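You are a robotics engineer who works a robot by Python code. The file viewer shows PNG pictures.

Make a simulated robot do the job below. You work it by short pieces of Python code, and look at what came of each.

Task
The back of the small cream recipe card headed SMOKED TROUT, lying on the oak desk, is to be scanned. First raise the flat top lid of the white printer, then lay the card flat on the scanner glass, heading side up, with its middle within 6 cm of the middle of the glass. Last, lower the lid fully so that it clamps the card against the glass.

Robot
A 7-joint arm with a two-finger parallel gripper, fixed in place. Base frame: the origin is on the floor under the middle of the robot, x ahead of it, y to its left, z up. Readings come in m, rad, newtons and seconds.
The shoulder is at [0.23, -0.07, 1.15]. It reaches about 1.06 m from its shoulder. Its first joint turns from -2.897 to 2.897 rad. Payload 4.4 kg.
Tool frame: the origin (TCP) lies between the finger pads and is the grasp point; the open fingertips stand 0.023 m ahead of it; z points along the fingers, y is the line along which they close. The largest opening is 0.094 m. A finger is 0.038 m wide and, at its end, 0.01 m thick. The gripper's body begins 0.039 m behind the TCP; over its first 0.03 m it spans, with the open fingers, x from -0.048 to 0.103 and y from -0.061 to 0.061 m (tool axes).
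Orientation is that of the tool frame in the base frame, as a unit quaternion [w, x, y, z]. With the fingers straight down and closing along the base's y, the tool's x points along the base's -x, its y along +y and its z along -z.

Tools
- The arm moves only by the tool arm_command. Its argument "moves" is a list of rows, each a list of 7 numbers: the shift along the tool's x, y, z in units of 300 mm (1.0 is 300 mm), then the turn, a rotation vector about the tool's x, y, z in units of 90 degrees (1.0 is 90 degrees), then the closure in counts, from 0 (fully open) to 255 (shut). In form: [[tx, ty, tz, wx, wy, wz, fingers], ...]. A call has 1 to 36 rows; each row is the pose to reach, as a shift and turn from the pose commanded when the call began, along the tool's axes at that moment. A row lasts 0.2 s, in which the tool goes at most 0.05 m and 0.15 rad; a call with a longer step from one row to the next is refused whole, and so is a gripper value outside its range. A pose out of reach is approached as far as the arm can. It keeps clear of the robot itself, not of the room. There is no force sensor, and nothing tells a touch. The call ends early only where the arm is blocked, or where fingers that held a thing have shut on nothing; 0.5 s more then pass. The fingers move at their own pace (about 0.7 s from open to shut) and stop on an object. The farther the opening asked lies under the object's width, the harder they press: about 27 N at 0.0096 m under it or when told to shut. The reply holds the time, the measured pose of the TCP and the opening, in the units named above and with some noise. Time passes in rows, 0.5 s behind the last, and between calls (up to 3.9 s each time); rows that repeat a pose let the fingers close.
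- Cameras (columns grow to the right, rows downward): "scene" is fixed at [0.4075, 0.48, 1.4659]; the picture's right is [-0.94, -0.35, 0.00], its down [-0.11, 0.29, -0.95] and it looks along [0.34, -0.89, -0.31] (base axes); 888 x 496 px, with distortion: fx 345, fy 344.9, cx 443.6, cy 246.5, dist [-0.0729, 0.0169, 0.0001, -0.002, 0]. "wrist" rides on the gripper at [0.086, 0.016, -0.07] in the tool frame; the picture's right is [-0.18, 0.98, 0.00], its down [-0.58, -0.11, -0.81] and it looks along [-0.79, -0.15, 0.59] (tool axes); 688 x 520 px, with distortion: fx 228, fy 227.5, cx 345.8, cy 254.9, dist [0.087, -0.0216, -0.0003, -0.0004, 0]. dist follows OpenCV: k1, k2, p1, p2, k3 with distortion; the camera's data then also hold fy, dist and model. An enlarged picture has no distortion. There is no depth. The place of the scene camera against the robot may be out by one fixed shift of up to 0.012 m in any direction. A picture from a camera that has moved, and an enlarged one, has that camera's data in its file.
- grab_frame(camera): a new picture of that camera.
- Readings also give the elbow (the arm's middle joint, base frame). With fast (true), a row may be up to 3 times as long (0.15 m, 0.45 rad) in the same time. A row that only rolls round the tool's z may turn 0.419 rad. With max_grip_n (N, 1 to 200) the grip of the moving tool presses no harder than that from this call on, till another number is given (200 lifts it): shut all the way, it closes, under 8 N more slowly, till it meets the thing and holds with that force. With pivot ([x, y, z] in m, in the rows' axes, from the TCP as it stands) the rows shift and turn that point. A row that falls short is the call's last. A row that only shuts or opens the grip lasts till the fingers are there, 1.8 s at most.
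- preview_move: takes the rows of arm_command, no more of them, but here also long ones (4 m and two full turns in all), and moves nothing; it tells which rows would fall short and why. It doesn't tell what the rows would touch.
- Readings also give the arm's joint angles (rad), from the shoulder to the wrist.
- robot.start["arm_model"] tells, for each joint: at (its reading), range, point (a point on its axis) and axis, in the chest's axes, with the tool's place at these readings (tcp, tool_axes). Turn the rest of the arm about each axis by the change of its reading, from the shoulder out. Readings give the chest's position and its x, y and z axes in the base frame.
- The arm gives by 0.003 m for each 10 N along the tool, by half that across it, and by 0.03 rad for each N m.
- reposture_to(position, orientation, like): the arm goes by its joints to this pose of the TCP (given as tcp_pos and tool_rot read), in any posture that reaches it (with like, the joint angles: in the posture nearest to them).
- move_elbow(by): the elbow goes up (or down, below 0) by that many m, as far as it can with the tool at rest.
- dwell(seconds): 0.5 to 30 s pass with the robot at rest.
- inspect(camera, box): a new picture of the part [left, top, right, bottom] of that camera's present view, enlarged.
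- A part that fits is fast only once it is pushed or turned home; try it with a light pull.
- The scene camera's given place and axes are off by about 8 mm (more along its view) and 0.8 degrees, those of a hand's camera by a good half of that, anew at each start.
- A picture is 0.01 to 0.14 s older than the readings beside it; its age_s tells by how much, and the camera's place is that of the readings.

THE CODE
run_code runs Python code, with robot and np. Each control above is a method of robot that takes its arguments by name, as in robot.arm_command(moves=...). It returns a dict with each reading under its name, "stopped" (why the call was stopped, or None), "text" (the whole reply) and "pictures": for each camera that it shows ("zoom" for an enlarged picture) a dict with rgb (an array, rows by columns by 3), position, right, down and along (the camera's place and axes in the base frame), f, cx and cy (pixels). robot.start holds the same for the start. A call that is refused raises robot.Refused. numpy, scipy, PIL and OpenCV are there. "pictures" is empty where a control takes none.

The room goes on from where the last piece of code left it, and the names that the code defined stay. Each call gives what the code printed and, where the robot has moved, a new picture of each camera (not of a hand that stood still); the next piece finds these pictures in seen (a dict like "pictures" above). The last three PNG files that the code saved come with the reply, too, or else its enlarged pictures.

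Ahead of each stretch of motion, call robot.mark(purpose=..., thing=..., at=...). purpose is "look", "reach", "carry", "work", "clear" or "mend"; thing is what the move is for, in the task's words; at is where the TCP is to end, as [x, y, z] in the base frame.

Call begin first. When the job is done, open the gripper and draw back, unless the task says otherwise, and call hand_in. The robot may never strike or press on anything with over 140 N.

Request:
begin()

```text
The code runs in /workdir/runs/start0.
time_s: 0.0
tcp_pos: [-0.034, -0.5403, 1.3692]
tool_rot: [-0.001, 0.001, 1.0, 0.0]
finger_gap: 0.0939
joint angles: [2.082, 0.183, -0.002, 1.616, -0.002, 1.342, -2.084]
elbow: [0.1678, -0.1798, 1.6015]
chest position: [0.2309, -0.001, 1.1485]
chest axes: [[1.0, -0.0004, -0.0006], [0.0004, 1.0, 0.0009], [0.0006, -0.0009, 1.0]]
at 0 s; pictures: scene, wrist
```

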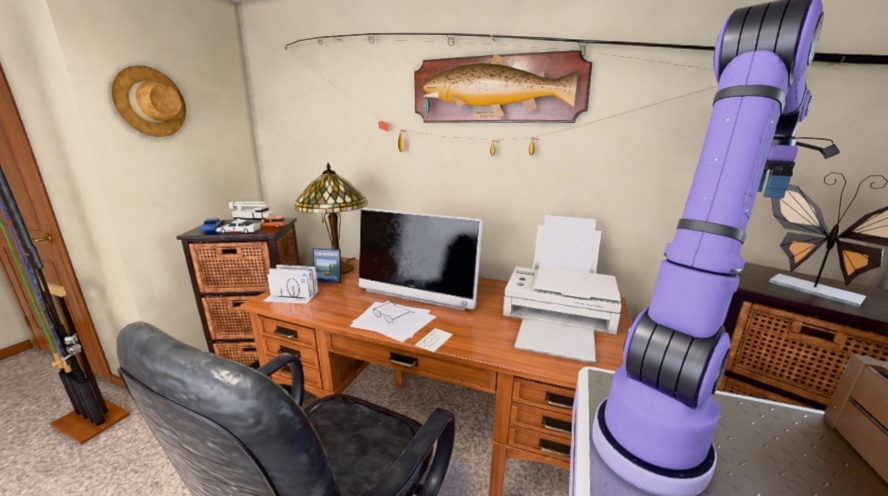

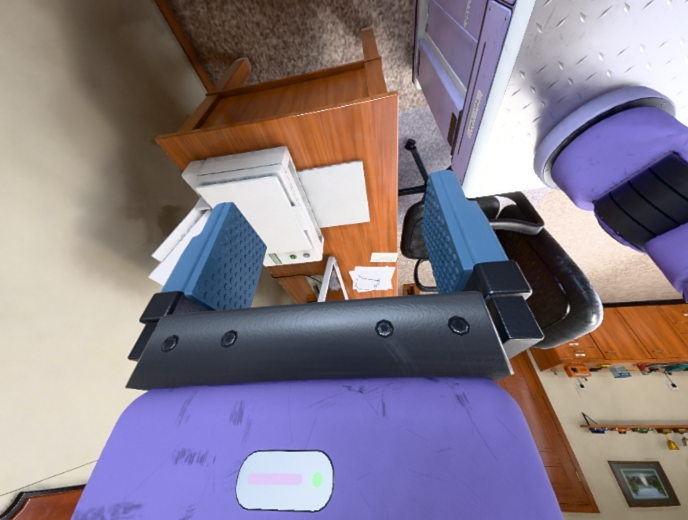

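```python
import pprint
s=robot.start
for k,v in s.items():
    if k!='pictures': print(k, ':', v)
for c,p in s['pictures'].items():
    print(c,{k:v for k,v in p.items() if k!='rgb'})
z1=robot.inspect(camera='scene',box=[480,205,650,375])
z2=robot.inspect(camera='scene',box=[340,285,480,375])
z3=robot.inspect(camera='wrist',box=[140,120,420,320])
for z in (z1,z2,z3):
    print(z['text']); print({k:(v if k!='rgb' else v.shape) for k,v in z['pictures']['zoom'].items()})
```

```text
stopped : None
text : time_s: 0.0
tcp_pos: [-0.034, -0.5403, 1.3692]
tool_rot: [-0.001, 0.001, 1.0, 0.0]
finger_gap: 0.0939
joint angles: [2.082, 0.183, -0.002, 1.616, -0.002, 1.342, -2.084]
elbow: [0.1678, -0.1798, 1.6015]
chest position: [0.2309, -0.001, 1.1485]
chest axes: [[1.0, -0.0004, -0.0006], [0.0004, 1.0, 0.0009], [0.0006, -0.0009, 1.0]]
time_s : 0.0
tcp_pos : [-0.034, -0.5403, 1.3692]
tool_rot : [-0.001, 0.001, 1.0, 0.0]
finger_gap : 0.0939
joint angles : [2.082, 0.183, -0.002, 1.616, -0.002, 1.342, -2.084]
elbow : [0.1678, -0.1798, 1.6015]
chest position : [0.2309, -0.001, 1.1485]
chest axes : [[1.0, -0.0004, -0.0006], [0.0004, 1.0, 0.0009], [0.0006, -0.0009, 1.0]]
arm_model : {'at': [2.08183, 0.18378, -0.00244, 1.61687, -0.00122, 1.34163, -2.08392], 'range': [[-2.86234, 2.86234], [-1.46608, 2.05949], [-2.56563, 2.56563], [0.03491, 2.56563], [-2.86234, 2.86234], [-2.00713, 2.00713], [-3.00197, 3.00197]], 'point': [[-0.0006, -0.0691, -0.1595], [-0.0006, -0.069, 0.0005], [-0.0132, -0.0912, 0.1381], [-0.0628, -0.1788, 0.4514], [-0.1308, -0.2993, 0.4621], [-0.2653, -0.5379, 0.3982], [-0.2653, -0.5379, 0.3282]], 'axis': [[0.0006, -0.0009, -1.0], [0.8722, -0.4891, 0.0009], [-0.0899, -0.1585, 0.9833], [0.871, -0.4913, 0.0004], [-0.4783, -0.8483, -0.2272], [0.8711, -0.491, -0.0007], [-0.0006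, 0.0003, -1.0]], 'slides': [False, False, False, False, False, False, False], 'tcp': [-0.2654, -0.5378, 0.2212], 'tool_axes': [[-1.0, 0.0001, 0.0006], [0.0001, 1.0, 0.0003], [-0.0006, 0.0003, -1.0]]}
scene {'position': array([0.4075, 0.48  , 1.4659]), 'right': array([-0.9354, -0.3535,  0.    ]), 'down': array([-0.111 ,  0.2937, -0.9494]), 'along': array([ 0.3357, -0.8881, -0.314 ]), 'f': 345.0, 'cx': 443.6, 'cy': 246.5, 'fy': 344.9, 'dist': array([-0.0729,  0.0169,  0.0001, -0.002 ,  0.    ]), 'model': 'radial', 'age_s': 0.087}
wrist {'position': array([-0.1198, -0.5236,  1.4398]), 'right': array([0.1835, 0.983 , 0.0035]), 'down': array([ 0.5835, -0.1118,  0.8044]), 'along': array([ 0.7911, -0.1455, -0.5941]), 'f': 228.0, 'cx': 345.8, 'cy': 254.9, 'fy': 227.5, 'dist': array([ 0.087 , -0.0216, -0.0003, -0.0004,  0.    ]), 'model': 'radial', 'age_s': 0.031}
2.83 times; it has an f, cx and cy of its own
{'position': array([0.4075, 0.48  , 1.4659]), 'right': array([-0.9354, -0.3535,  0.    ]), 'down': array([-0.111 ,  0.2937, -0.9494]), 'along': array([ 0.3357, -0.8881, -0.314 ]), 'f': 975.9, 'cx': 88.8, 'cy': 120.9, 'age_s': 0.087, 'rgb': (498, 888, 3)}
5.42 times; it has an f, cx and cy of its own
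{'position': array([0.4075, 0.48  , 1.4659]), 'right': array([-0.9354, -0.3535,  0.    ]), 'down': array([-0.111 ,  0.2937, -0.9494]), 'along': array([ 0.3357, -0.8881, -0.314 ]), 'f': 1869.4, 'cx': 628.4, 'cy': -208.8, 'age_s': 0.087, 'rgb': (498, 888, 3)}
2.56 times; it has an f, cx and cy of its own
{'position': array([-0.1198, -0.5236,  1.4398]), 'right': array([0.1835, 0.983 , 0.0035]), 'down': array([ 0.5835, -0.1118,  0.8044]), 'along': array([ 0.7911, -0.1455, -0.5941]), 'f': 584.0, 'cx': 499.8, 'cy': 343.1, 'age_s': 0.031, 'rgb': (516, 688, 3)}
at 0 s; pictures: 002_zoom.png, 003_zoom.png, 004_zoom.png
```

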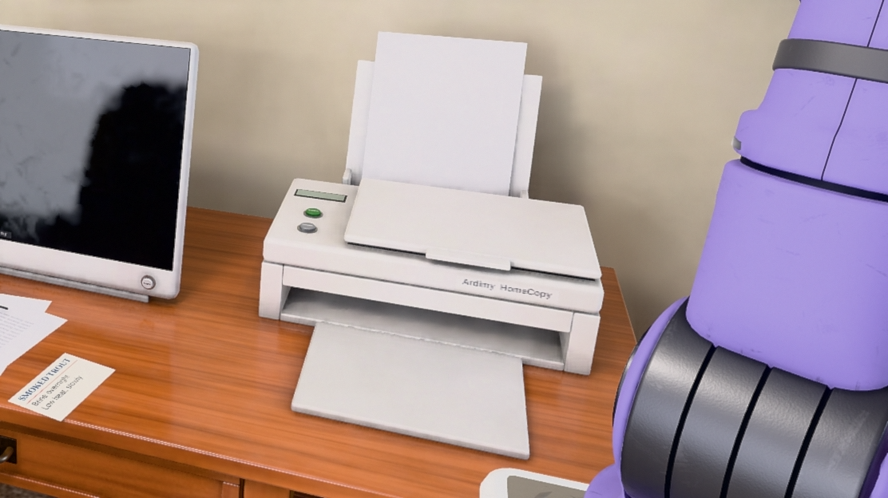

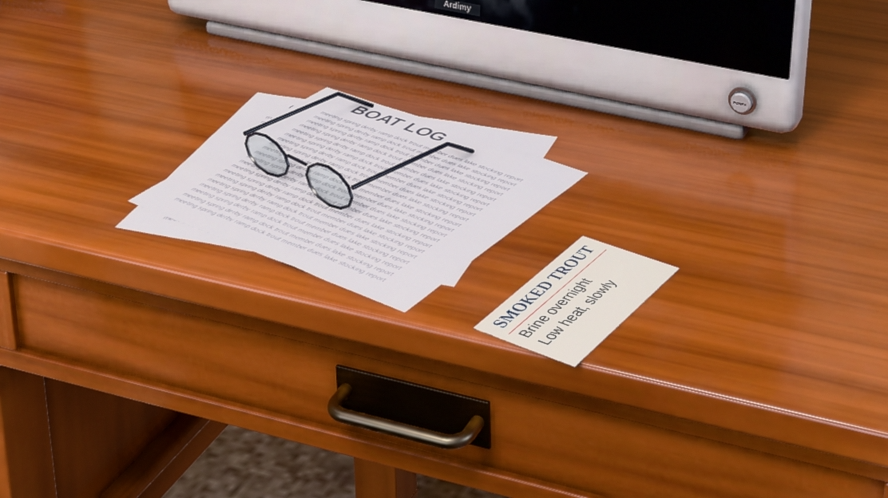

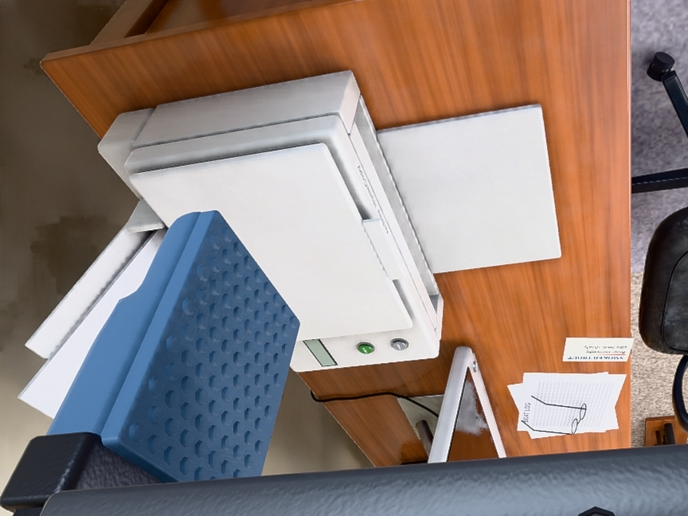

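```python
from PIL import Image
def zoom(cam,box,name=None):
    z=robot.inspect(camera=cam,box=box)
    p=z['pictures']['zoom']
    print(z['text'], p['f'],p['cx'],p['cy'],p['rgb'].shape)
    return p
S_card=zoom('scene',[400,320,470,360])
S_tab=zoom('scene',[500,255,630,325])
W_card=zoom('wrist',[355,235,415,280])
```

```text
12.24 times; it has an f, cx and cy of its own 4221.3 549.3 -902.6 (498, 888, 3)
6.57 times; it has an f, cx and cy of its own 2266.6 -371.6 -43.8 (498, 888, 3)
11.46 times; it has an f, cx and cy of its own 2612.2 -102.7 228.4 (516, 688, 3)
at 0 s; pictures: 005_zoom.png, 006_zoom.png, 007_zoom.png
```

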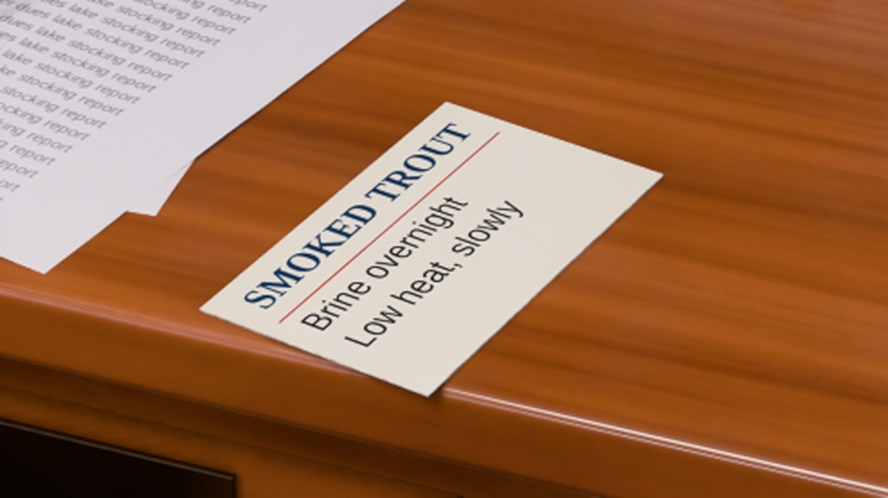

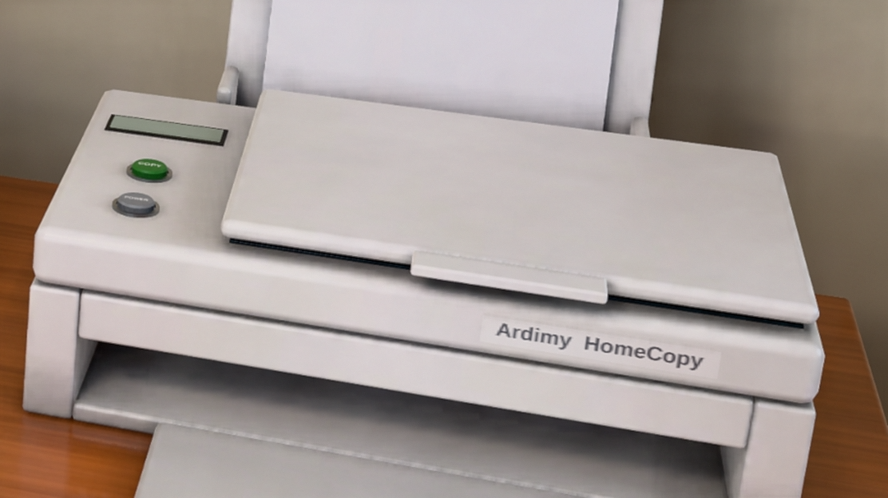

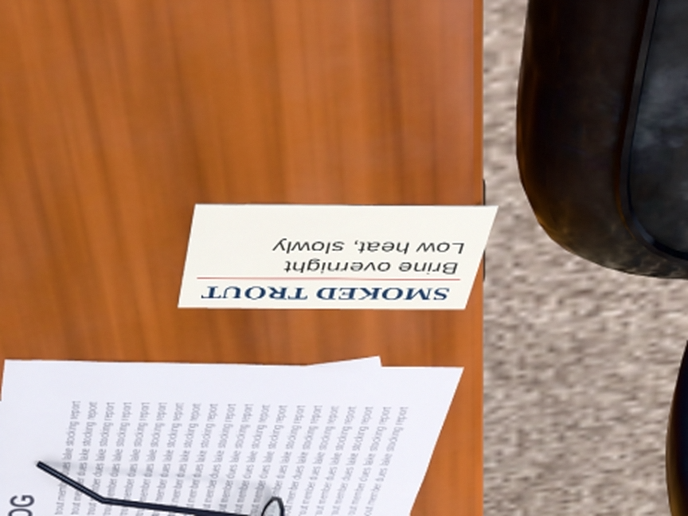

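```python
W_pr=zoom('wrist',[175,135,375,285])
W_tab=zoom('wrist',[255,170,335,260])
W_h=zoom('wrist',[170,150,250,220])
```

```text
3.50 times; it has an f, cx and cy of its own 797.3 579.9 410.6 (516, 688, 3)
5.79 times; it has an f, cx and cy of its own 1319.9 634.1 486.5 (516, 688, 3)
7.52 times; it has an f, cx and cy of its own 1713.7 1326.8 767.4 (516, 688, 3)
at 0 s; pictures: 008_zoom.png, 009_zoom.png, 010_zoom.png
```

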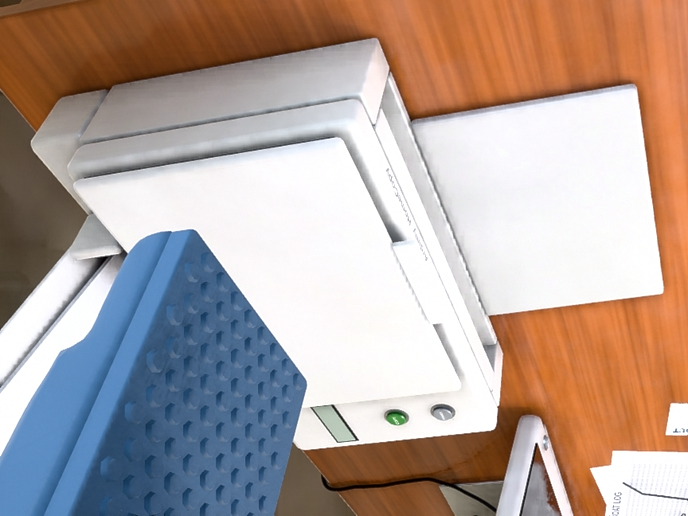

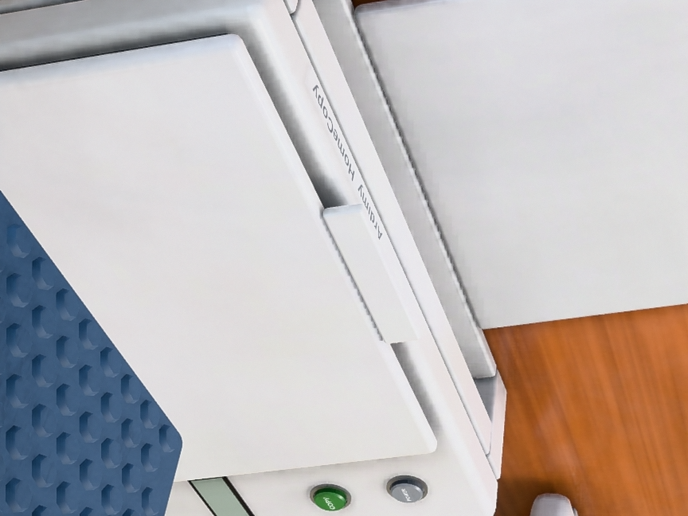

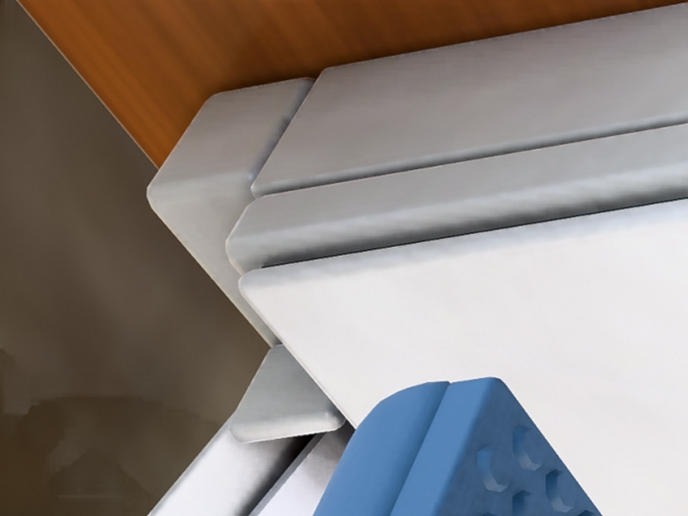

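```python
np.set_printoptions(precision=4,suppress=True,linewidth=150)
import cv2
def ray(p,uv):
    u,v=uv
    if 'dist' in p and p.get('dist') is not None:
        K=np.array([[p['f'],0,p['cx']],[0,p['fy'],p['cy']],[0,0,1.]])
        x,y=cv2.undistortPointsIter(np.array([[[u,v]]],float),K,np.array(p['dist'],float),None,None,(3,100,1e-9))[0,0]
    else:
        x=(u-p['cx'])/p['f'];y=(v-p['cy'])/p['f']
    d=x*np.array(p['right'])+y*np.array(p['down'])+np.array(p['along'])
    return np.array(p['position'],float),d/np.linalg.norm(d)
def tri(*obs):
    A=np.zeros((3,3));b=np.zeros(3);rs=[]
    for p,uv in obs:
        o,d=ray(p,uv);M=np.eye(3)-np.outer(d,d);A+=M;b+=M@o;rs.append((o,M))
    X=np.linalg.solve(A,b)
    return X,np.array([np.linalg.norm(M@(X-o)) for o,M in rs])
def onz(p,uv,z):
    o,d=ray(p,uv);return o+d*(z-o[2])/d[2]
S1=z1['pictures']['zoom'];S2=z2['pictures']['zoom'];W1=z3['pictures']['zoom']
pairs={
'card TL(front,+x)':((S_card,(200,309)),(W_card,(465,310))),
'card BL(front,-x)':((S_card,(428,396)),(W_card,(498,206))),
'card BR(back,-x)':((S_card,(662,174)),(W_card,(195,204))),
'card TR(back,+x)':((S_card,(446,102)),(W_card,(178,307))),
'paper corner':((S_card,(44,273)),(W_card,(463,367))),
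'green':((S_tab,(149,166)),(W_tab,(329,499))),
'grey':((S_tab,(135,201)),(W_tab,(406,491))),
'lid front -x':((S_tab,(817,311)),(W_tab,(238,39))),
'lid front +x':((S_tab,(222,224)),(W_tab,(433,452))),
'lid back -x':((S_tab,(776,154)),(W_h,(241,284))),
'tab back -x':((S_tab,(606,277)),(W_tab,(323,213))),
'tab back +x':((S_tab,(413,252)),(W_tab,(385,343))),
'tab front -x':((S_tab,(606,293)),(W_tab,(358,209))),
'tab front +x':((S_tab,(412,265)),(W_tab,(415,341))),
'tray front -x':((S1,(528,455)),(W_pr,(635,87))),
'tray front +x':((S1,(292,407)),(W_pr,(663,293))),
'printer foot front -x':((S1,(590,375)),(W_pr,(377,38))),
'desk back -x':((S1,(613,268)),(W1,(41,63))),
}
T={}
for k,o in pairs.items():
    T[k],e=tri(*o);print(k,T[k],e)
```

```text
card TL(front,+x) [ 0.866 -0.446  0.772] [0.0071 0.0071]
card BL(front,-x) [ 0.7906 -0.4312  0.7718] [0.0071 0.0071]
card BR(back,-x) [ 0.7665 -0.5572  0.7713] [0.0067 0.0067]
card TR(back,+x) [ 0.8418 -0.5719  0.771 ] [0.0067 0.0067]
paper corner [ 0.9158 -0.4474  0.7706] [0.0067 0.0067]
green [ 0.5678 -0.8641  0.8977] [0.0055 0.0055]
grey [ 0.5682 -0.8084  0.8978] [0.0059 0.0059]
lid front -x [ 0.203  -0.7658  0.9095] [0.0057 0.0057]
lid front +x [ 0.5138 -0.7705  0.9093] [0.0073 0.0073]
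lid back -x [ 0.2027 -0.9924  0.9097] [0.0058 0.0058]
tab back -x [ 0.3074 -0.7648  0.9122] [0.0059 0.0059]
tab back +x [ 0.4082 -0.766   0.9109] [0.007 0.007]
tab front -x [ 0.3081 -0.7459  0.9117] [0.0064 0.0064]
tab front +x [ 0.4083 -0.7477  0.9117] [0.0075 0.0075]
tray front -x [ 0.2796 -0.5437  0.78  ] [0.0066 0.0066]
tray front +x [ 0.5394 -0.5448  0.7804] [0.0084 0.0084]
printer foot front -x [ 0.1973 -0.7553  0.7731] [0.0069 0.0069]
desk back -x [ 0.1282 -1.1129  0.765 ] [0.0045 0.0045]
at 0 s; pictures: none, as the robot has not moved
```

```python
S_grip=zoom('scene',[740,110,860,210])
W_fl=zoom('wrist',[120,180,300,360])
W_fr=zoom('wrist',[400,160,560,360])
```

```text
4.52 times; it has an f, cx and cy of its own 1558.1 -1292.8 672.5 (498, 888, 3)
2.91 times; it has an f, cx and cy of its own 663.2 718.8 215.5 (516, 688, 3)
2.62 times; it has an f, cx and cy of its own 598.5 7.6 245.0 (516, 688, 3)
at 0 s; pictures: 011_zoom.png, 012_zoom.png, 013_zoom.png
```

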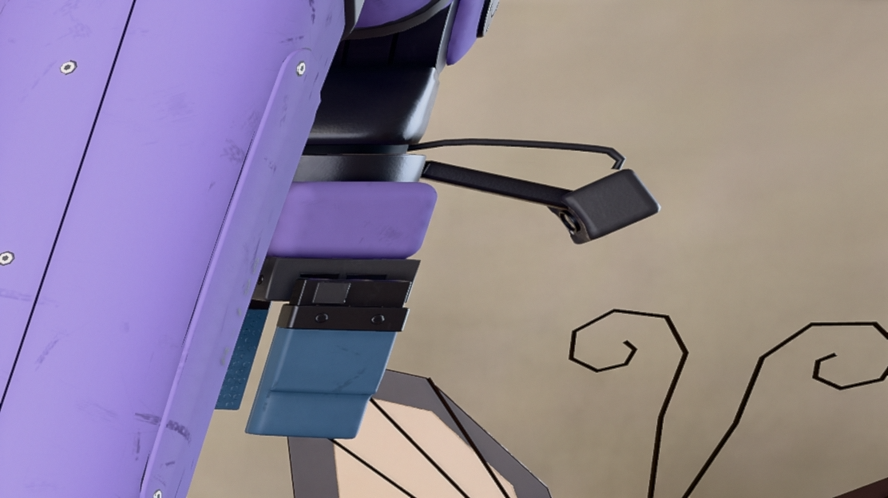

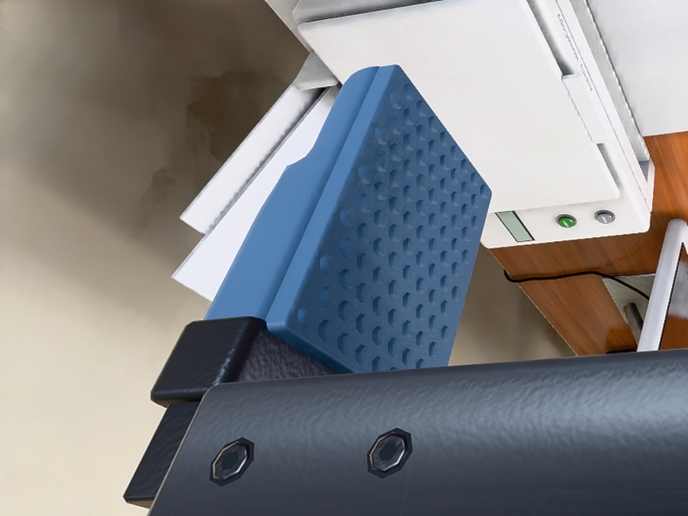

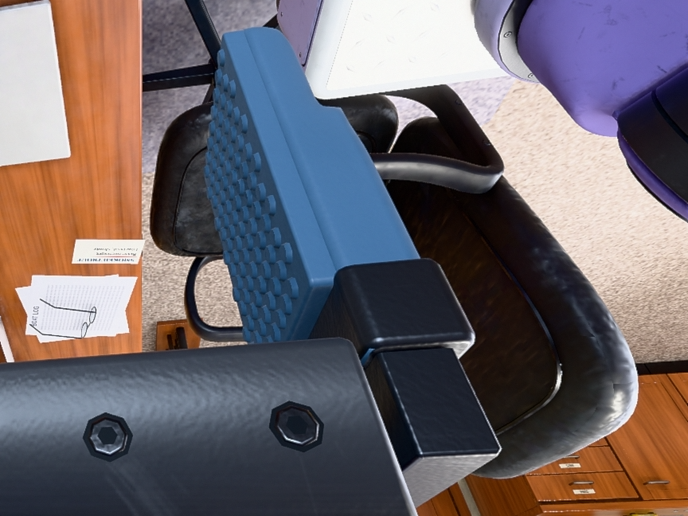

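```python
S_ch=zoom('scene',[100,300,480,496])
W_ch=zoom('wrist',[390,170,620,360])
```

```text
2.18 times; it has an f, cx and cy of its own 753.0 804.6 -102.8 (498, 888, 3)
2.76 times; it has an f, cx and cy of its own 628.2 -67.7 231.1 (516, 688, 3)
at 0 s; pictures: 014_zoom.png, 015_zoom.png
```

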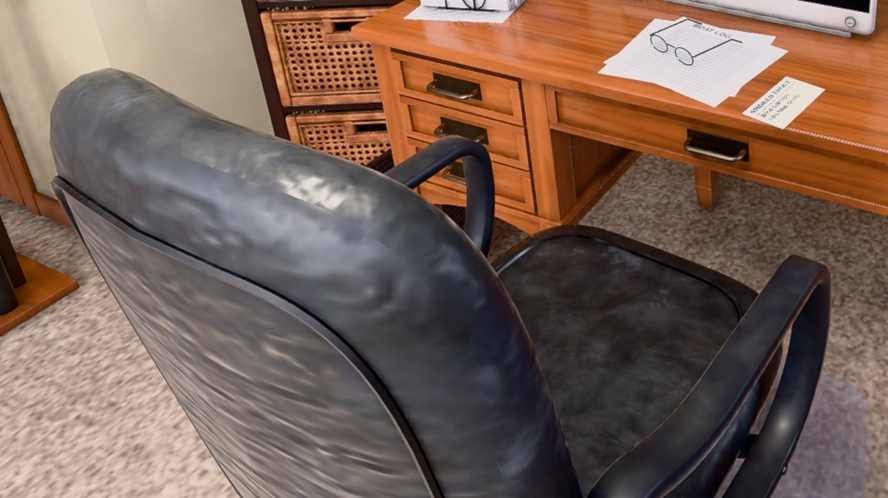

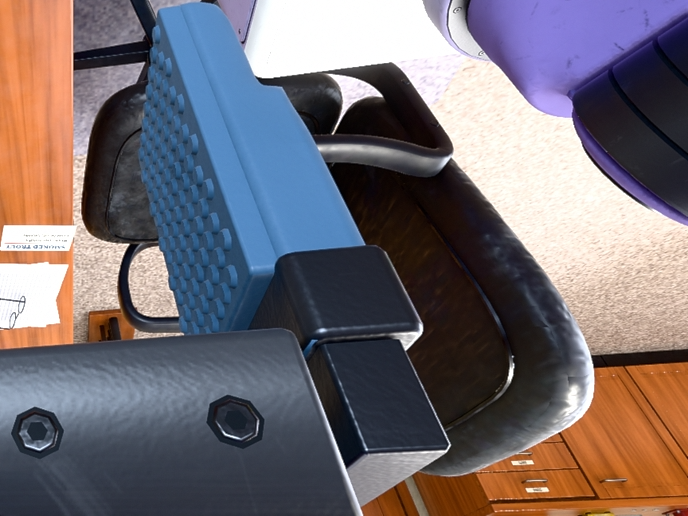

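```python
from scipy.spatial.transform import Rotation as Rot, Slerp
from scipy.optimize import least_squares
am=robot.start['arm_model']
CH=np.array(s['chest position']);CA=np.array(s['chest axes']).T
q0=np.array(am['at']);PT=np.array(am['point']);AX=np.array(am['axis']);RNG=np.array(am['range'])
def fk(q):
    R=np.eye(3);t=np.zeros(3);pts=[]
    for i in range(7):
        pts.append(R@PT[i]+t)
        Ri=Rot.from_rotvec(AX[i]/np.linalg.norm(AX[i])*(q[i]-q0[i])).as_matrix()
        t=t+R@(PT[i]-Ri@PT[i]);R=R@Ri
    p=R@np.array(am['tcp'])+t
    return CH+CA@p, CA@R@np.array(am['tool_axes']).T, np.array([CH+CA@x for x in pts])
def ik(p,R,qi):
    def f(q):
        pp,RR,_=fk(q)
        return np.r_[pp-p,0.3*Rot.from_matrix(RR@R.T).as_rotvec(),0.002*(q-qi),0.003*q[2]]
    r=least_squares(f,np.clip(qi,RNG[:,0]+1e-3,RNG[:,1]-1e-3),bounds=(RNG[:,0],RNG[:,1]))
    return r.x,np.linalg.norm(r.fun[:6])
def q2R(q): return Rot.from_quat([q[1],q[2],q[3],q[0]]).as_matrix()
def Rtool(pitch,yaw=0,flip=False,roll=0):
    # fingers toward -y, pitched down by pitch (deg), yaw about base z; closing line in the vertical plane
    a=np.radians(pitch)
    z=np.array([0,-np.cos(a),-np.sin(a)]);x=np.array([1.,0,0]) if flip else np.array([-1.,0,0]);y=np.cross(z,x)
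    return Rot.from_euler('z',yaw,degrees=True).as_matrix()@np.c_[x,y,z]@Rot.from_euler('z',roll,degrees=True).as_matrix()
for flip in (False,True):
    q=q0.copy()
    if flip: q[6]+=np.pi
    for name,p,R in [('mid',[0.2,-0.6,1.15],Rtool(50,0,flip)),('tab',[0.358,-0.735,0.905],Rtool(0,0,flip)),('45',[0.358,-0.81,1.08],Rtool(25,0,flip)),('open',[0.358,-1.03,1.14],Rtool(45,0,flip)),('slide',[0.82,-0.49,0.80],Rtool(50,-11,flip)),('pinch',[0.83,-0.40,0.77],Rtool(0,-11,flip)),('pinch2',[0.83,-0.40,0.77],Rtool(0,10,flip)),('place',[0.358,-0.83,0.95],Rtool(25,0,flip))]:
        q,e=ik(np.array(p),R,q);print(flip,name,q,round(e,4),'elbow',fk(q)[2][3],'wrist',fk(q)[2][5])
print('armrest end',tri((S_ch,(590,497)),(W_ch,(440,158))))
print('far armrest front',tri((S_ch,(455,140)),(W_ch,(140,322))))
print('back top far',tri((S_ch,(80,80)),(W_ch,(565,440))))
for z in (0.65,0.7,0.75):print('near armrest front',onz(S_ch,(808,262),z),onz(S_ch,(700,420),z))
print('monitor top corner',tri((S1,(196,45)),(W1,(440,455))))
print('monitor bottom corner',tri((S1,(178,295)),(W1,(468,349))))
print('feed top -x',tri((S1,(542,76)),(W1,(27,346))))
print('paper top -x',tri((S1,(527,43)),(W1,(19,397))))
Sc=s['pictures']['scene'];Wr=s['pictures']['wrist']
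for z in (0.8,0.85,0.9):print('cart corner',onz(Sc,(582,369),z),onz(Wr,(470,195),z))
```

```text
False mid [ 1.874   0.2215  0.2555  2.2983  0.1147 -0.0682 -1.7625] 0.0001 elbow [ 0.1979 -0.2086  1.595 ] wrist [ 0.2    -0.4863  1.2857]
False tab [ 1.4226  1.1239  0.1242  1.9633  0.2005 -1.5365 -1.6918] 0.0 elbow [ 0.3    -0.5029  1.313 ] wrist [ 0.358  -0.558   0.9051]
False 45 [ 1.3888  0.7011  0.0467  1.8635  0.3843 -0.5877 -1.8302] 0.0 elbow [ 0.2923 -0.3969  1.4783] wrist [ 0.358  -0.6496  1.1548]
False open [ 1.3545  1.0986 -0.191   0.7258  0.0587  0.5478 -1.4106] 0.0001 elbow [ 0.3155 -0.4956  1.3244] wrist [ 0.358  -0.9048  1.2652]
False slide [ 0.0229  1.3637 -0.7192  1.4407  0.0073  0.3965 -0.0141] 0.0001 elbow [ 0.6923 -0.1083  1.214 ] wrist [ 0.8417 -0.3785  0.9357]
False pinch [-0.2398  1.6984 -0.7852  1.2877 -0.7993  1.004   0.9981] 0.0 elbow [0.6829 0.0101 1.0602] wrist [ 0.8639 -0.2263  0.7701]
False pinch2 [-0.1185  1.544  -0.513   1.5021 -1.5967  1.054   1.4967] 0.0 elbow [ 0.6965 -0.0353  1.125 ] wrist [ 0.7994 -0.2257  0.7701]
False place [ 1.326   0.9547 -0.0456  1.763  -2.8623  0.7138  1.4849] 0.0002 elbow [ 0.3263 -0.4632  1.3842] wrist [ 0.3582 -0.6696  1.0249]
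True mid [ 1.8747  0.2215  0.2559  2.2986  0.1139 -0.0685  1.3797] 0.0001 elbow [ 0.1978 -0.2086  1.595 ] wrist [ 0.2    -0.4862  1.2856]
True tab [ 1.4229  1.1242  0.1244  1.9632  0.2002 -1.5367  1.4497] 0.0 elbow [ 0.2998 -0.503   1.3129] wrist [ 0.3579 -0.558   0.905 ]
True 45 [ 1.3891  0.7012  0.0469  1.8638  0.3841 -0.588   1.3116] 0.0 elbow [ 0.2922 -0.397   1.4783] wrist [ 0.3579 -0.6495  1.1547]
True open [ 1.3544  1.0982 -0.191   0.7269  0.0588  0.5471  1.7309] 0.0001 elbow [ 0.3155 -0.4955  1.3246] wrist [ 0.3579 -0.9047  1.2651]
True slide [-0.0099  1.3937 -0.7805  1.441   0.1738  0.4007  3.002 ] 0.0001 elbow [ 0.6947 -0.0949  1.2018] wrist [ 0.8417 -0.3783  0.9356]
True pinch [-0.5187  2.0595 -1.4529  1.4777  0.6382  0.697   3.002 ] 0.0836 elbow [0.6064 0.0968 0.9257] wrist [ 0.849  -0.2311  0.8457]
True pinch2 [-0.5922  2.0595 -1.3421  1.6446  0.6626  0.2105  3.002 ] 0.0665 elbow [0.5909 0.1234 0.9216] wrist [ 0.7883 -0.2315  0.8332]
True place [ 0.7445  1.224  -0.8899  1.7631 -0.0864 -0.6436  2.5399] 0.0 elbow [ 0.5372 -0.3972  1.2827] wrist [ 0.358  -0.6696  1.0248]
armrest end (array([0.7371, 0.1234, 0.771 ]), array([0.0041, 0.0041]))
far armrest front (array([ 1.291 , -0.2772,  0.7207]), array([0.0009, 0.0009]))
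back top far (array([1.0092, 0.243 , 1.1605]), array([0.0318, 0.0318]))
near armrest front [ 0.7003 -0.3079  0.65  ] [ 0.7333 -0.0525  0.65  ]
near armrest front [ 0.6823 -0.2596  0.7   ] [ 0.7133 -0.0198  0.7   ]
near armrest front [ 0.6644 -0.2114  0.75  ] [0.6934 0.0128 0.75  ]
monitor top corner (array([ 0.7039, -0.7728,  1.0944]), array([0.0585, 0.0585]))
monitor bottom corner (array([ 0.7346, -0.7395,  0.7943]), array([0.0077, 0.0077]))
feed top -x (array([ 0.2719, -1.0975,  1.0718]), array([0.0065, 0.0065]))
paper top -x (array([ 0.2979, -1.1062,  1.1184]), array([0.0058, 0.0058]))
cart corner [ 0.3177 -0.4567  0.8   ] [ 0.4724 -0.1994  0.8   ]
cart corner [ 0.3244 -0.3864  0.85  ] [ 0.4261 -0.2247  0.85  ]
cart corner [ 0.3312 -0.3161  0.9   ] [ 0.3798 -0.2501  0.9   ]
at 0 s; pictures: none, as the robot has not moved
```

```python
from scipy.interpolate import CubicSpline, PchipInterpolator
from scipy.spatial.transform import RotationSpline
class St: pass
st=St(); st.p=np.array(s['tcp_pos']); st.R=q2R([0,0,1,0]); st.g=0.094; st.log=[]
def cnt(g): return float(np.clip(round(255*(1-g/0.094)),0,255))
def mkrows(poses):
    return [list(map(float,np.r_[st.R.T@(np.array(p)-st.p)/0.3,Rot.from_matrix(st.R.T@R).as_rotvec()/(np.pi/2)]))+[cnt(g)] for p,R,g in poses]
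def ease(n,a=0.3):
    t=np.linspace(0,1,2001);v=np.minimum(1,np.minimum(t,1-t)/a);v=v*v*(3-2*v)*0.9+0.1
    c=np.r_[0,np.cumsum((v[1:]+v[:-1])/2)];c/=c[-1]
    return np.interp(np.arange(1,n+1)/n,t,c)
def path(wps,v=0.04,w=0.12,a=0.3,start=None):
    W=[start or (st.p,st.R,st.g)]+list(wps)
    P=np.array([x[0] for x in W],float);Rs=Rot.from_matrix([x[1] for x in W]);G=[x[2] for x in W]
    d=[max(np.linalg.norm(P[i+1]-P[i])/v,(Rs[i].inv()*Rs[i+1]).magnitude()/w,1e-3) for i in range(len(W)-1)]
    u=np.r_[0,np.cumsum(d)];L=u[-1];u/=L
    fp=PchipInterpolator(u,P);rv=(Rs[0].inv()*Rs).as_rotvec();fr=PchipInterpolator(u,rv)
    n=max(2,int(np.ceil(L)))
    while True:
        t=np.r_[0,ease(n,a)];pp=fp(t);rr=Rs[0]*Rot.from_rotvec(fr(t))
        if np.linalg.norm(np.diff(pp,axis=0),axis=1).max()<=v*1.02 and (rr[:-1].inv()*rr[1:]).magnitude().max()<=w*1.02: break
        n+=1
    return [(pp[i],rr[i].as_matrix(),float(np.interp(t[i],u,G))) for i in range(1,n+1)]
def run(poses,**kw):
    r=robot.arm_command(moves=mkrows(poses),**kw)
    st.p,st.R,st.g=np.array(poses[-1][0],float),poses[-1][1],poses[-1][2]
    st.log.append(r);st.last=r
    print('rows',len(poses),'stopped',r['stopped'],'t',r['time_s'],'tcp',r['tcp_pos'],'err mm',(np.array(r['tcp_pos'])-st.p)*1e3,'rot err deg',np.degrees(Rot.from_matrix(q2R(r['tool_rot'])@st.R.T).as_rotvec()),'gap',r['finger_gap'],'q',r['joint angles'],'elbow',r['elbow'])
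    if r['stopped']: print(r['text'])
    return r
def prev(poses):
    r=robot.preview_move(moves=mkrows(poses));print(r['text']);return r
P1=path([([0.24,-0.60,1.09],Rtool(42),0.075)],v=0.045,w=0.13)
prev(P1)
robot.mark(purpose='reach',thing='front tab of the printer lid',at=[0.358,-0.68,0.915])
r1=run(P1)
print(r1['text']);print(r1['pictures'].keys())
```

```text
every row is in reach
rows 12 stopped None t 3.5 tcp [0.2379, -0.5993, 1.091] err mm [-2.1  0.7  1. ] rot err deg [ 0.0983  0.0581 -0.1513] gap 0.0749 q [2.044, 0.396, 0.562, 2.396, 0.396, -0.482, -2.044] elbow [0.1541, -0.2686, 1.567]
time_s: 3.5
tcp_pos: [0.2379, -0.5993, 1.091]
tool_rot: [-0.001, 0.001, 0.914, -0.406]
finger_gap: 0.0749
joint angles: [2.044, 0.396, 0.562, 2.396, 0.396, -0.482, -2.044]
elbow: [0.1541, -0.2686, 1.567]
joints allow a turn about the tool's z of: [5.411, -3.665]
chest position: [0.2311, -0.001, 1.1484]
chest axes: [[1.0, 0.0, -0.0007], [0.0, 1.0, 0.0009], [0.0007, -0.0009, 1.0]]
dict_keys([])
at 4 s; pictures: scene, wrist
```

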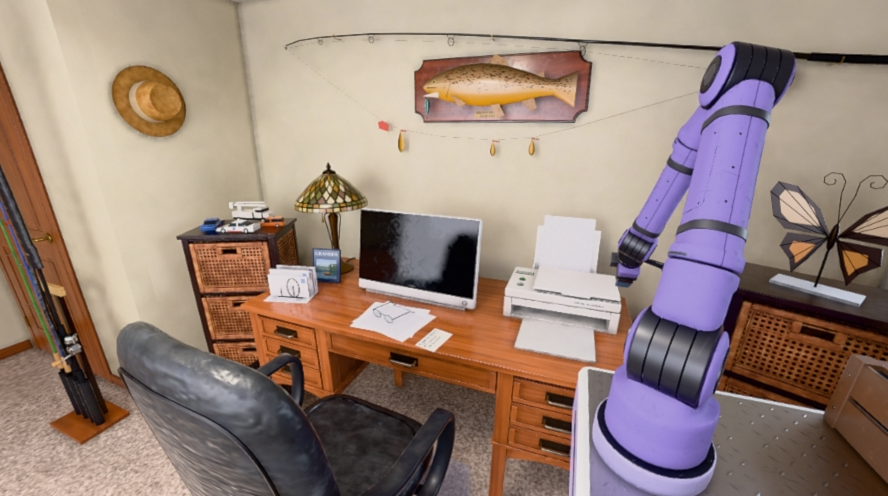

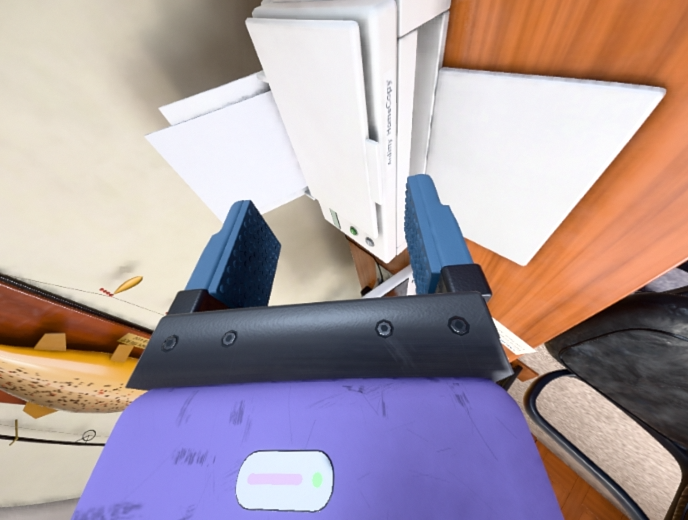

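```python
B_full=seen['wrist']
print({k:v for k,v in B_full.items() if k!='rgb'})
B_tab=zoom('wrist',[310,125,430,260])
B_top=zoom('wrist',[130,0,460,200])
B_tray=zoom('wrist',[430,50,688,370])
```

```text
{'position': array([ 0.1529, -0.5359,  1.1265]), 'right': array([ 0.1856,  0.657 , -0.7307]), 'down': array([0.5842, 0.5242, 0.6197]), 'along': array([ 0.7901, -0.5418, -0.2866]), 'f': 228.0, 'cx': 345.8, 'cy': 254.9, 'fy': 227.5, 'dist': array([ 0.087 , -0.0216, -0.0003, -0.0004,  0.    ]), 'model': 'radial', 'age_s': 0.052}
3.91 times; it has an f, cx and cy of its own 891.4 251.0 496.0 (516, 688, 3)
2.18 times; it has an f, cx and cy of its own 497.5 444.4 552.8 (516, 688, 3)
1.69 times; it has an f, cx and cy of its own 384.3 118.5 326.9 (516, 688, 3)
at 4 s; pictures: 019_zoom.png, 020_zoom.png, 021_zoom.png
```

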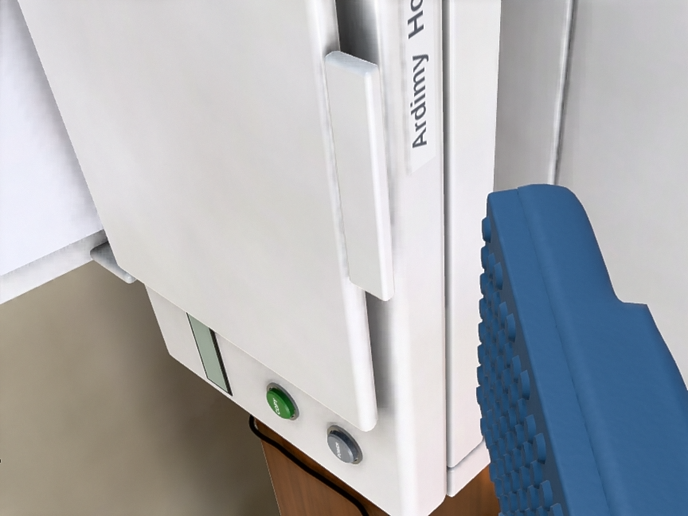

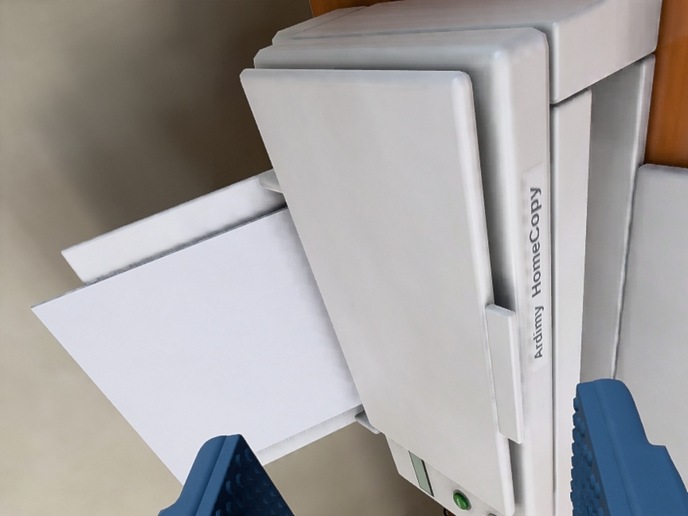

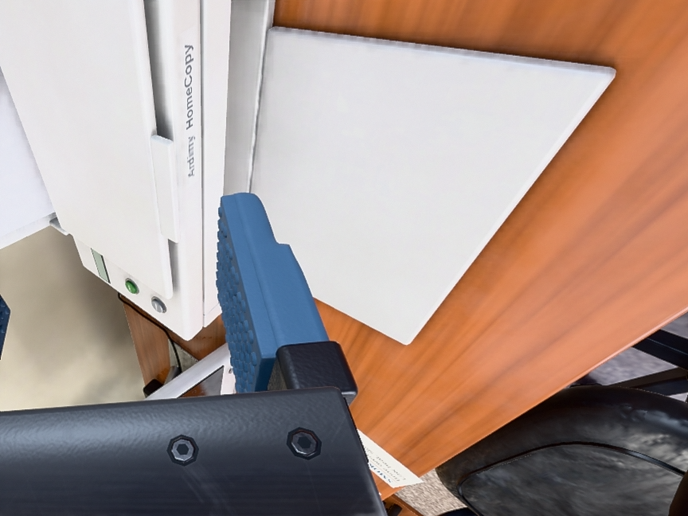

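```python
B_card=zoom('wrist',[480,305,560,365])
add={
'green':(B_tab,(280,403)),'grey':(B_tab,(341,446)),
'lid front -x':(B_top,(457,78)),'lid front +x':(B_tab,(366,430)),'lid back -x':(B_top,(241,75)),
'tab back -x':(B_tab,(327,56)),'tab back +x':(B_tab,(352,284)),'tab front -x':(B_tab,(368,68)),'tab front +x':(B_tab,(385,299)),
'tray front -x':(B_tray,(613,73)),'tray front +x':(B_tray,(407,345)),'paper top -x':(B_top,(31,307)),'feed top -x':(B_top,(62,252))}
pairs['feed top -x']=((S1,(542,76)),(W1,(27,346)));pairs['paper top -x']=((S1,(527,43)),(W1,(19,397)))
for k,o in add.items():
    print(k,*tri(pairs[k][1],o),'| S+B',*tri(pairs[k][0],o))
def proj(p,X):
    d=np.array(X)-p['position'];x=d@p['right']/(d@p['along']);y=d@p['down']/(d@p['along'])
    if p.get('dist') is not None:
        k1,k2,p1,p2,k3=p['dist'];r2=x*x+y*y;c=1+k1*r2+k2*r2*r2
        x,y=x*c+2*p1*x*y+p2*(r2+2*x*x),y*c+p1*(r2+2*y*y)+2*p2*x*y
        return np.array([p['cx']+p['f']*x,p['cy']+p['fy']*y])
    return np.array([p['cx']+p['f']*x,p['cy']+p['f']*y])
Rm=q2R(r1['tool_rot']);pm=np.array(r1['tcp_pos'])
for x in (0.019,-0.019):
  for y in (0.0375,-0.0375):
    print(x,y,proj(B_top,pm+Rm@[x,y,0.023]),proj(B_tab,pm+Rm@[x,y,0.023]))
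Rm=q2R(s['tool_rot']);pm=np.array(s['tcp_pos'])
for x in (0.019,-0.019):
    print(x,proj(W_fl,pm+Rm@[x,-0.047,0.023]),proj(W_fr,pm+Rm@[x,0.047,0.023]))
```

```text
8.80 times; it has an f, cx and cy of its own 2006.2 -1116.0 -418.4 (516, 688, 3)
green [ 0.5565 -0.8556  0.9173] [0.0038 0.0038] | S+B [ 0.5657 -0.8566  0.9062] [0.0097 0.0097]
grey [ 0.5537 -0.8     0.9196] [0.0034 0.0034] | S+B [ 0.5664 -0.8025  0.9057] [0.0102 0.0102]
lid front -x [ 0.2041 -0.7654  0.923 ] [0.0031 0.0031] | S+B [ 0.2035 -0.7767  0.9073] [0.0089 0.0089]
lid front +x [ 0.5046 -0.7652  0.929 ] [0.0031 0.0031] | S+B [ 0.5119 -0.7645  0.9167] [0.0108 0.0108]
lid back -x [ 0.2034 -0.9877  0.9239] [0.003 0.003] | S+B [ 0.2031 -0.9805  0.9192] [0.0094 0.0094]
tab back -x [ 0.3098 -0.7649  0.9229] [0.0032 0.0032] | S+B [ 0.3081 -0.7614  0.9177] [0.0091 0.0091]
tab back +x [ 0.4068 -0.7633  0.9267] [0.004 0.004] | S+B [ 0.4076 -0.7591  0.9188] [0.0107 0.0107]
tab front -x [ 0.3099 -0.7462  0.9226] [0.0024 0.0024] | S+B [ 0.3086 -0.7442  0.9158] [0.009 0.009]
tab front +x [ 0.4098 -0.7471  0.9241] [0.003 0.003] | S+B [ 0.4074 -0.7413  0.9182] [0.01 0.01]
tray front -x [ 0.2931 -0.5461  0.7695] [0.0009 0.0009] | S+B [ 0.2813 -0.5422  0.7803] [0.0076 0.0076]
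tray front +x [ 0.4699 -0.5445  0.8596] [0.0007 0.0007] | S+B [ 0.5401 -0.541   0.7865] [0.0116 0.0116]
paper top -x [ 0.2953 -1.0972  1.1306] [0.003 0.003] | S+B [ 0.2945 -1.0691  1.1268] [0.0067 0.0067]
feed top -x [ 0.2706 -1.0903  1.0844] [0.0025 0.0025] | S+B [ 0.2691 -1.0568  1.0824] [0.0071 0.0071]
0.019 0.0375 [603.4523 366.3453] [535.9833 161.9181]
0.019 -0.0375 [271.5516 419.1319] [-58.7027 256.499 ]
-0.019 0.0375 [593.8349 489.6779] [518.7513 382.9005]
-0.019 -0.0375 [331.0938 522.0918] [ 47.9826 440.9784]
0.019 [432.9788  50.5351] [247.8026  16.9574]
-0.019 [522.2342 183.4971] [224.6537 166.8178]
at 4 s; pictures: 022_zoom.png
```

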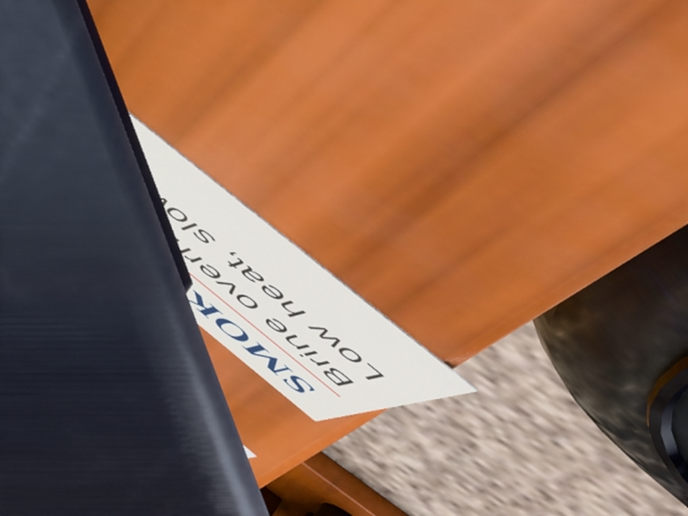

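```python
OBS={k:list(v) for k,v in pairs.items()}
for k,o in add.items(): OBS[k].append(o)
OBS['card BL(front,-x)'].append((B_card,(478,391)))
OBS['card TL(front,+x)'].append((B_card,(316,421)))
OBS['paper corner'].append((B_card,(257,456)))
def camR(p): return np.c_[p['right'],p['down'],p['along']]
Rm=q2R(r1['tool_rot']);pm=np.array(r1['tcp_pos'])
Rs0=q2R(s['tool_rot']);ps0=np.array(s['tcp_pos'])
print(Rs0.T@(Wr['position']-ps0),Rm.T@(B_full['position']-pm));print(Rs0.T@camR(Wr));print(Rm.T@camR(B_full))
for p in (B_full,B_tab,B_top,B_tray,B_card,Wr,W_card,W_tab):print(p['position'],p['along'])
CT=(Rs0.T@(Wr['position']-ps0)+Rm.T@(B_full['position']-pm))/2
CR=Rot.from_matrix([Rs0.T@camR(Wr),Rm.T@camR(B_full)]).mean().as_matrix()
def corr(p,c,tool=False):
    R=CR if tool else camR(p);t=CT if tool else p['position']
    R2=R@Rot.from_rotvec(c[3:6]).as_matrix()
    q={k:v for k,v in p.items()};q['position']=t+R@c[:3];q['right'],q['down'],q['along']=R2.T
    return q
def is_scene(p): return np.linalg.norm(p['position']-Sc['position'])<1e-3
FING=[(W_fl,(398,66),1,-1,0.0939),(W_fl,(492,192),-1,-1,0.0939),(W_fr,(222,34),1,1,0.0939),(B_top,(241,434),1,-1,0.0749),(B_tab,(488,194),1,1,0.0749)]
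cal=St()
def BA(verbose=True):
    keys=[k for k in OBS if len(OBS[k])>1]
    X0=np.array([tri(*OBS[k])[0] for k in keys])
    def f(v,rep=False):
        cw,cs,ex=v[:6],v[6:12],v[12:15];X=v[15:].reshape(-1,3);res=[]
        for k,x in zip(keys,X):
            rr=[]
            for p,uv in OBS[k]:
                pc=corr(p,cs if is_scene(p) else cw);dist=np.linalg.norm(x-pc['position'])
                sharp=k.startswith(('card','paper','green','grey','#'))
                sig=np.sqrt((0.0004 if sharp else 0.0015)**2+(dist*1.0/p['f'])**2+(0 if is_scene(p) else dist*0.001)**2)
                e=(proj(pc,x)-uv)/p['f']*dist;res+=list(e/sig);rr.append(round(np.linalg.norm(e)*1e3,1))
            if rep: print(k,x,rr)
        for p,uv,sx,sy,g in FING:
            pc=corr(p,cw,True);x=np.array([sx*(0.019+ex[0]),sy*(g/2+ex[1]),0.023+ex[2]])
            e=(proj(pc,x)-uv)/p['f']*np.linalg.norm(x-pc['position']);res+=list(e/0.0004)
            if rep: print('finger',e*1e3)
        res+=list(cw[:3]/0.004)+list(cw[3:]/0.007)+list(cs[:3]/0.009)+list(cs[3:]/0.012)+list(ex/0.0007)
        return np.array(res)
    r=least_squares(f,np.r_[np.zeros(15),X0.ravel()],loss='soft_l1',x_scale=0.001)
    cal.w,cal.s,cal.ex=r.x[:6],r.x[6:12],r.x[12:15];cal.X=dict(zip(keys,r.x[15:].reshape(-1,3)))
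    print('wrist',cal.w,'scene',cal.s,'ex',cal.ex,'cost',r.cost)
    if verbose:f(r.x,True)
def C(p): return corr(p,cal.s if is_scene(p) else cal.w)
BA()
```

```text
[ 0.086   0.0165 -0.0704] [ 0.0852  0.0161 -0.0706]
[[-0.1815 -0.5821 -0.7926]
 [ 0.9834 -0.1106 -0.1439]
 [-0.0039 -0.8056  0.5925]]
[[-0.1846 -0.5822 -0.7918]
 [ 0.9828 -0.1078 -0.1498]
 [ 0.0019 -0.8059  0.5921]]
[ 0.1529 -0.5359  1.1265] [ 0.7901 -0.5418 -0.2866]
[ 0.1529 -0.5359  1.1265] [ 0.7901 -0.5418 -0.2866]
[ 0.1529 -0.5359  1.1265] [ 0.7901 -0.5418 -0.2866]
[ 0.1529 -0.5359  1.1265] [ 0.7901 -0.5418 -0.2866]
[ 0.1529 -0.5359  1.1265] [ 0.7901 -0.5418 -0.2866]
[-0.1198 -0.5236  1.4398] [ 0.7911 -0.1455 -0.5941]
[-0.1198 -0.5236  1.4398] [ 0.7911 -0.1455 -0.5941]
[-0.1198 -0.5236  1.4398] [ 0.7911 -0.1455 -0.5941]
wrist [ 0.0061 -0.003  -0.0015 -0.0046  0.0015 -0.0072] scene [-0.004  -0.007   0.0049  0.0042  0.0019 -0.0017] ex [-0.0002  0.0013 -0.0003] cost 9.667101911758024
card TL(front,+x) [ 0.861  -0.4408  0.7845] [np.float64(0.1), np.float64(0.6), np.float64(0.1)]
card BL(front,-x) [ 0.7865 -0.4265  0.7841] [np.float64(0.0), np.float64(0.2), np.float64(0.1)]
card BR(back,-x) [ 0.763  -0.5514  0.7842] [np.float64(0.0), np.float64(0.1)]
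card TR(back,+x) [ 0.8372 -0.5654  0.7843] [np.float64(0.0), np.float64(0.2)]
paper corner [ 0.9099 -0.4415  0.784 ] [np.float64(0.1), np.float64(0.3), np.float64(0.3)]
green [ 0.5673 -0.8557  0.9104] [np.float64(0.4), np.float64(1.0), np.float64(0.2)]
grey [ 0.5676 -0.801   0.9099] [np.float64(0.1), np.float64(0.7), np.float64(0.3)]
lid front -x [ 0.2049 -0.7603  0.9221] [np.float64(0.4), np.float64(1.9), np.float64(1.4)]
lid front +x [ 0.5134 -0.7636  0.921 ] [np.float64(1.0), np.float64(0.7), np.float64(0.5)]
lid back -x [ 0.2055 -0.9833  0.9231] [np.float64(0.5), np.float64(1.1), np.float64(1.3)]
tab back -x [ 0.3087 -0.7584  0.9236] [np.float64(0.8), np.float64(0.9), np.float64(0.5)]
tab back +x [ 0.4088 -0.759   0.9229] [np.float64(0.9), np.float64(0.6), np.float64(1.1)]
tab front -x [ 0.3089 -0.7402  0.9226] [np.float64(0.7), np.float64(0.2), np.float64(0.7)]
tab front +x [ 0.4086 -0.7409  0.9228] [np.float64(0.6), np.float64(1.3), np.float64(0.5)]
tray front -x [ 0.2799 -0.5421  0.7914] [np.float64(0.1), np.float64(1.0), np.float64(0.5)]
tray front +x [ 0.5383 -0.5414  0.7927] [np.float64(2.5), np.float64(1.0), np.float64(1.0)]
printer foot front -x [ 0.1987 -0.7496  0.7873] [np.float64(1.0), np.float64(1.0)]
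desk back -x [ 0.1313 -1.101   0.7821] [np.float64(1.2), np.float64(1.1)]
feed top -x [ 0.2745 -1.0885  1.0828] [np.float64(0.6), np.float64(0.3), np.float64(0.2)]
paper top -x [ 0.3003 -1.0968  1.1292] [np.float64(0.5), np.float64(0.8), np.float64(0.5)]
finger [ 0.047 -0.309]
finger [ 0.0857 -0.017 ]
finger [-0.0232  0.0959]
finger [-0.0879  0.0254]
finger [-0.0613  0.0837]
at 4 s; pictures: none, as the robot has not moved
```

```python
P=path([([0.345,-0.665,0.955],Rtool(8),0.05),([0.359,-0.697,0.930],Rtool(2),0.046)],v=0.04,w=0.13)
prev(P)
robot.mark(purpose='reach',thing='front tab of the printer lid',at=[0.359,-0.697,0.930])
r2=run(P)
C_tab=zoom('wrist',[250,60,470,260])
C_s=zoom('scene',[510,240,630,330])
```

```text
every row is in reach
rows 9 stopped None t 5.8 tcp [0.3572, -0.6959, 0.9293] err mm [-1.8  1.1 -0.7] rot err deg [ 0.1068  0.3269 -0.1564] gap 0.0456 q [1.716, 1.127, 0.473, 2.103, 0.084, -1.613, -1.995] elbow [0.1871, -0.5073, 1.3153]
2.70 times; it has an f, cx and cy of its own 615.1 307.3 502.2 (516, 688, 3)
5.39 times; it has an f, cx and cy of its own 1860.4 -253.1 35.6 (498, 888, 3)
at 6 s; pictures: scene, wrist, 025_zoom.png, 026_zoom.png
```

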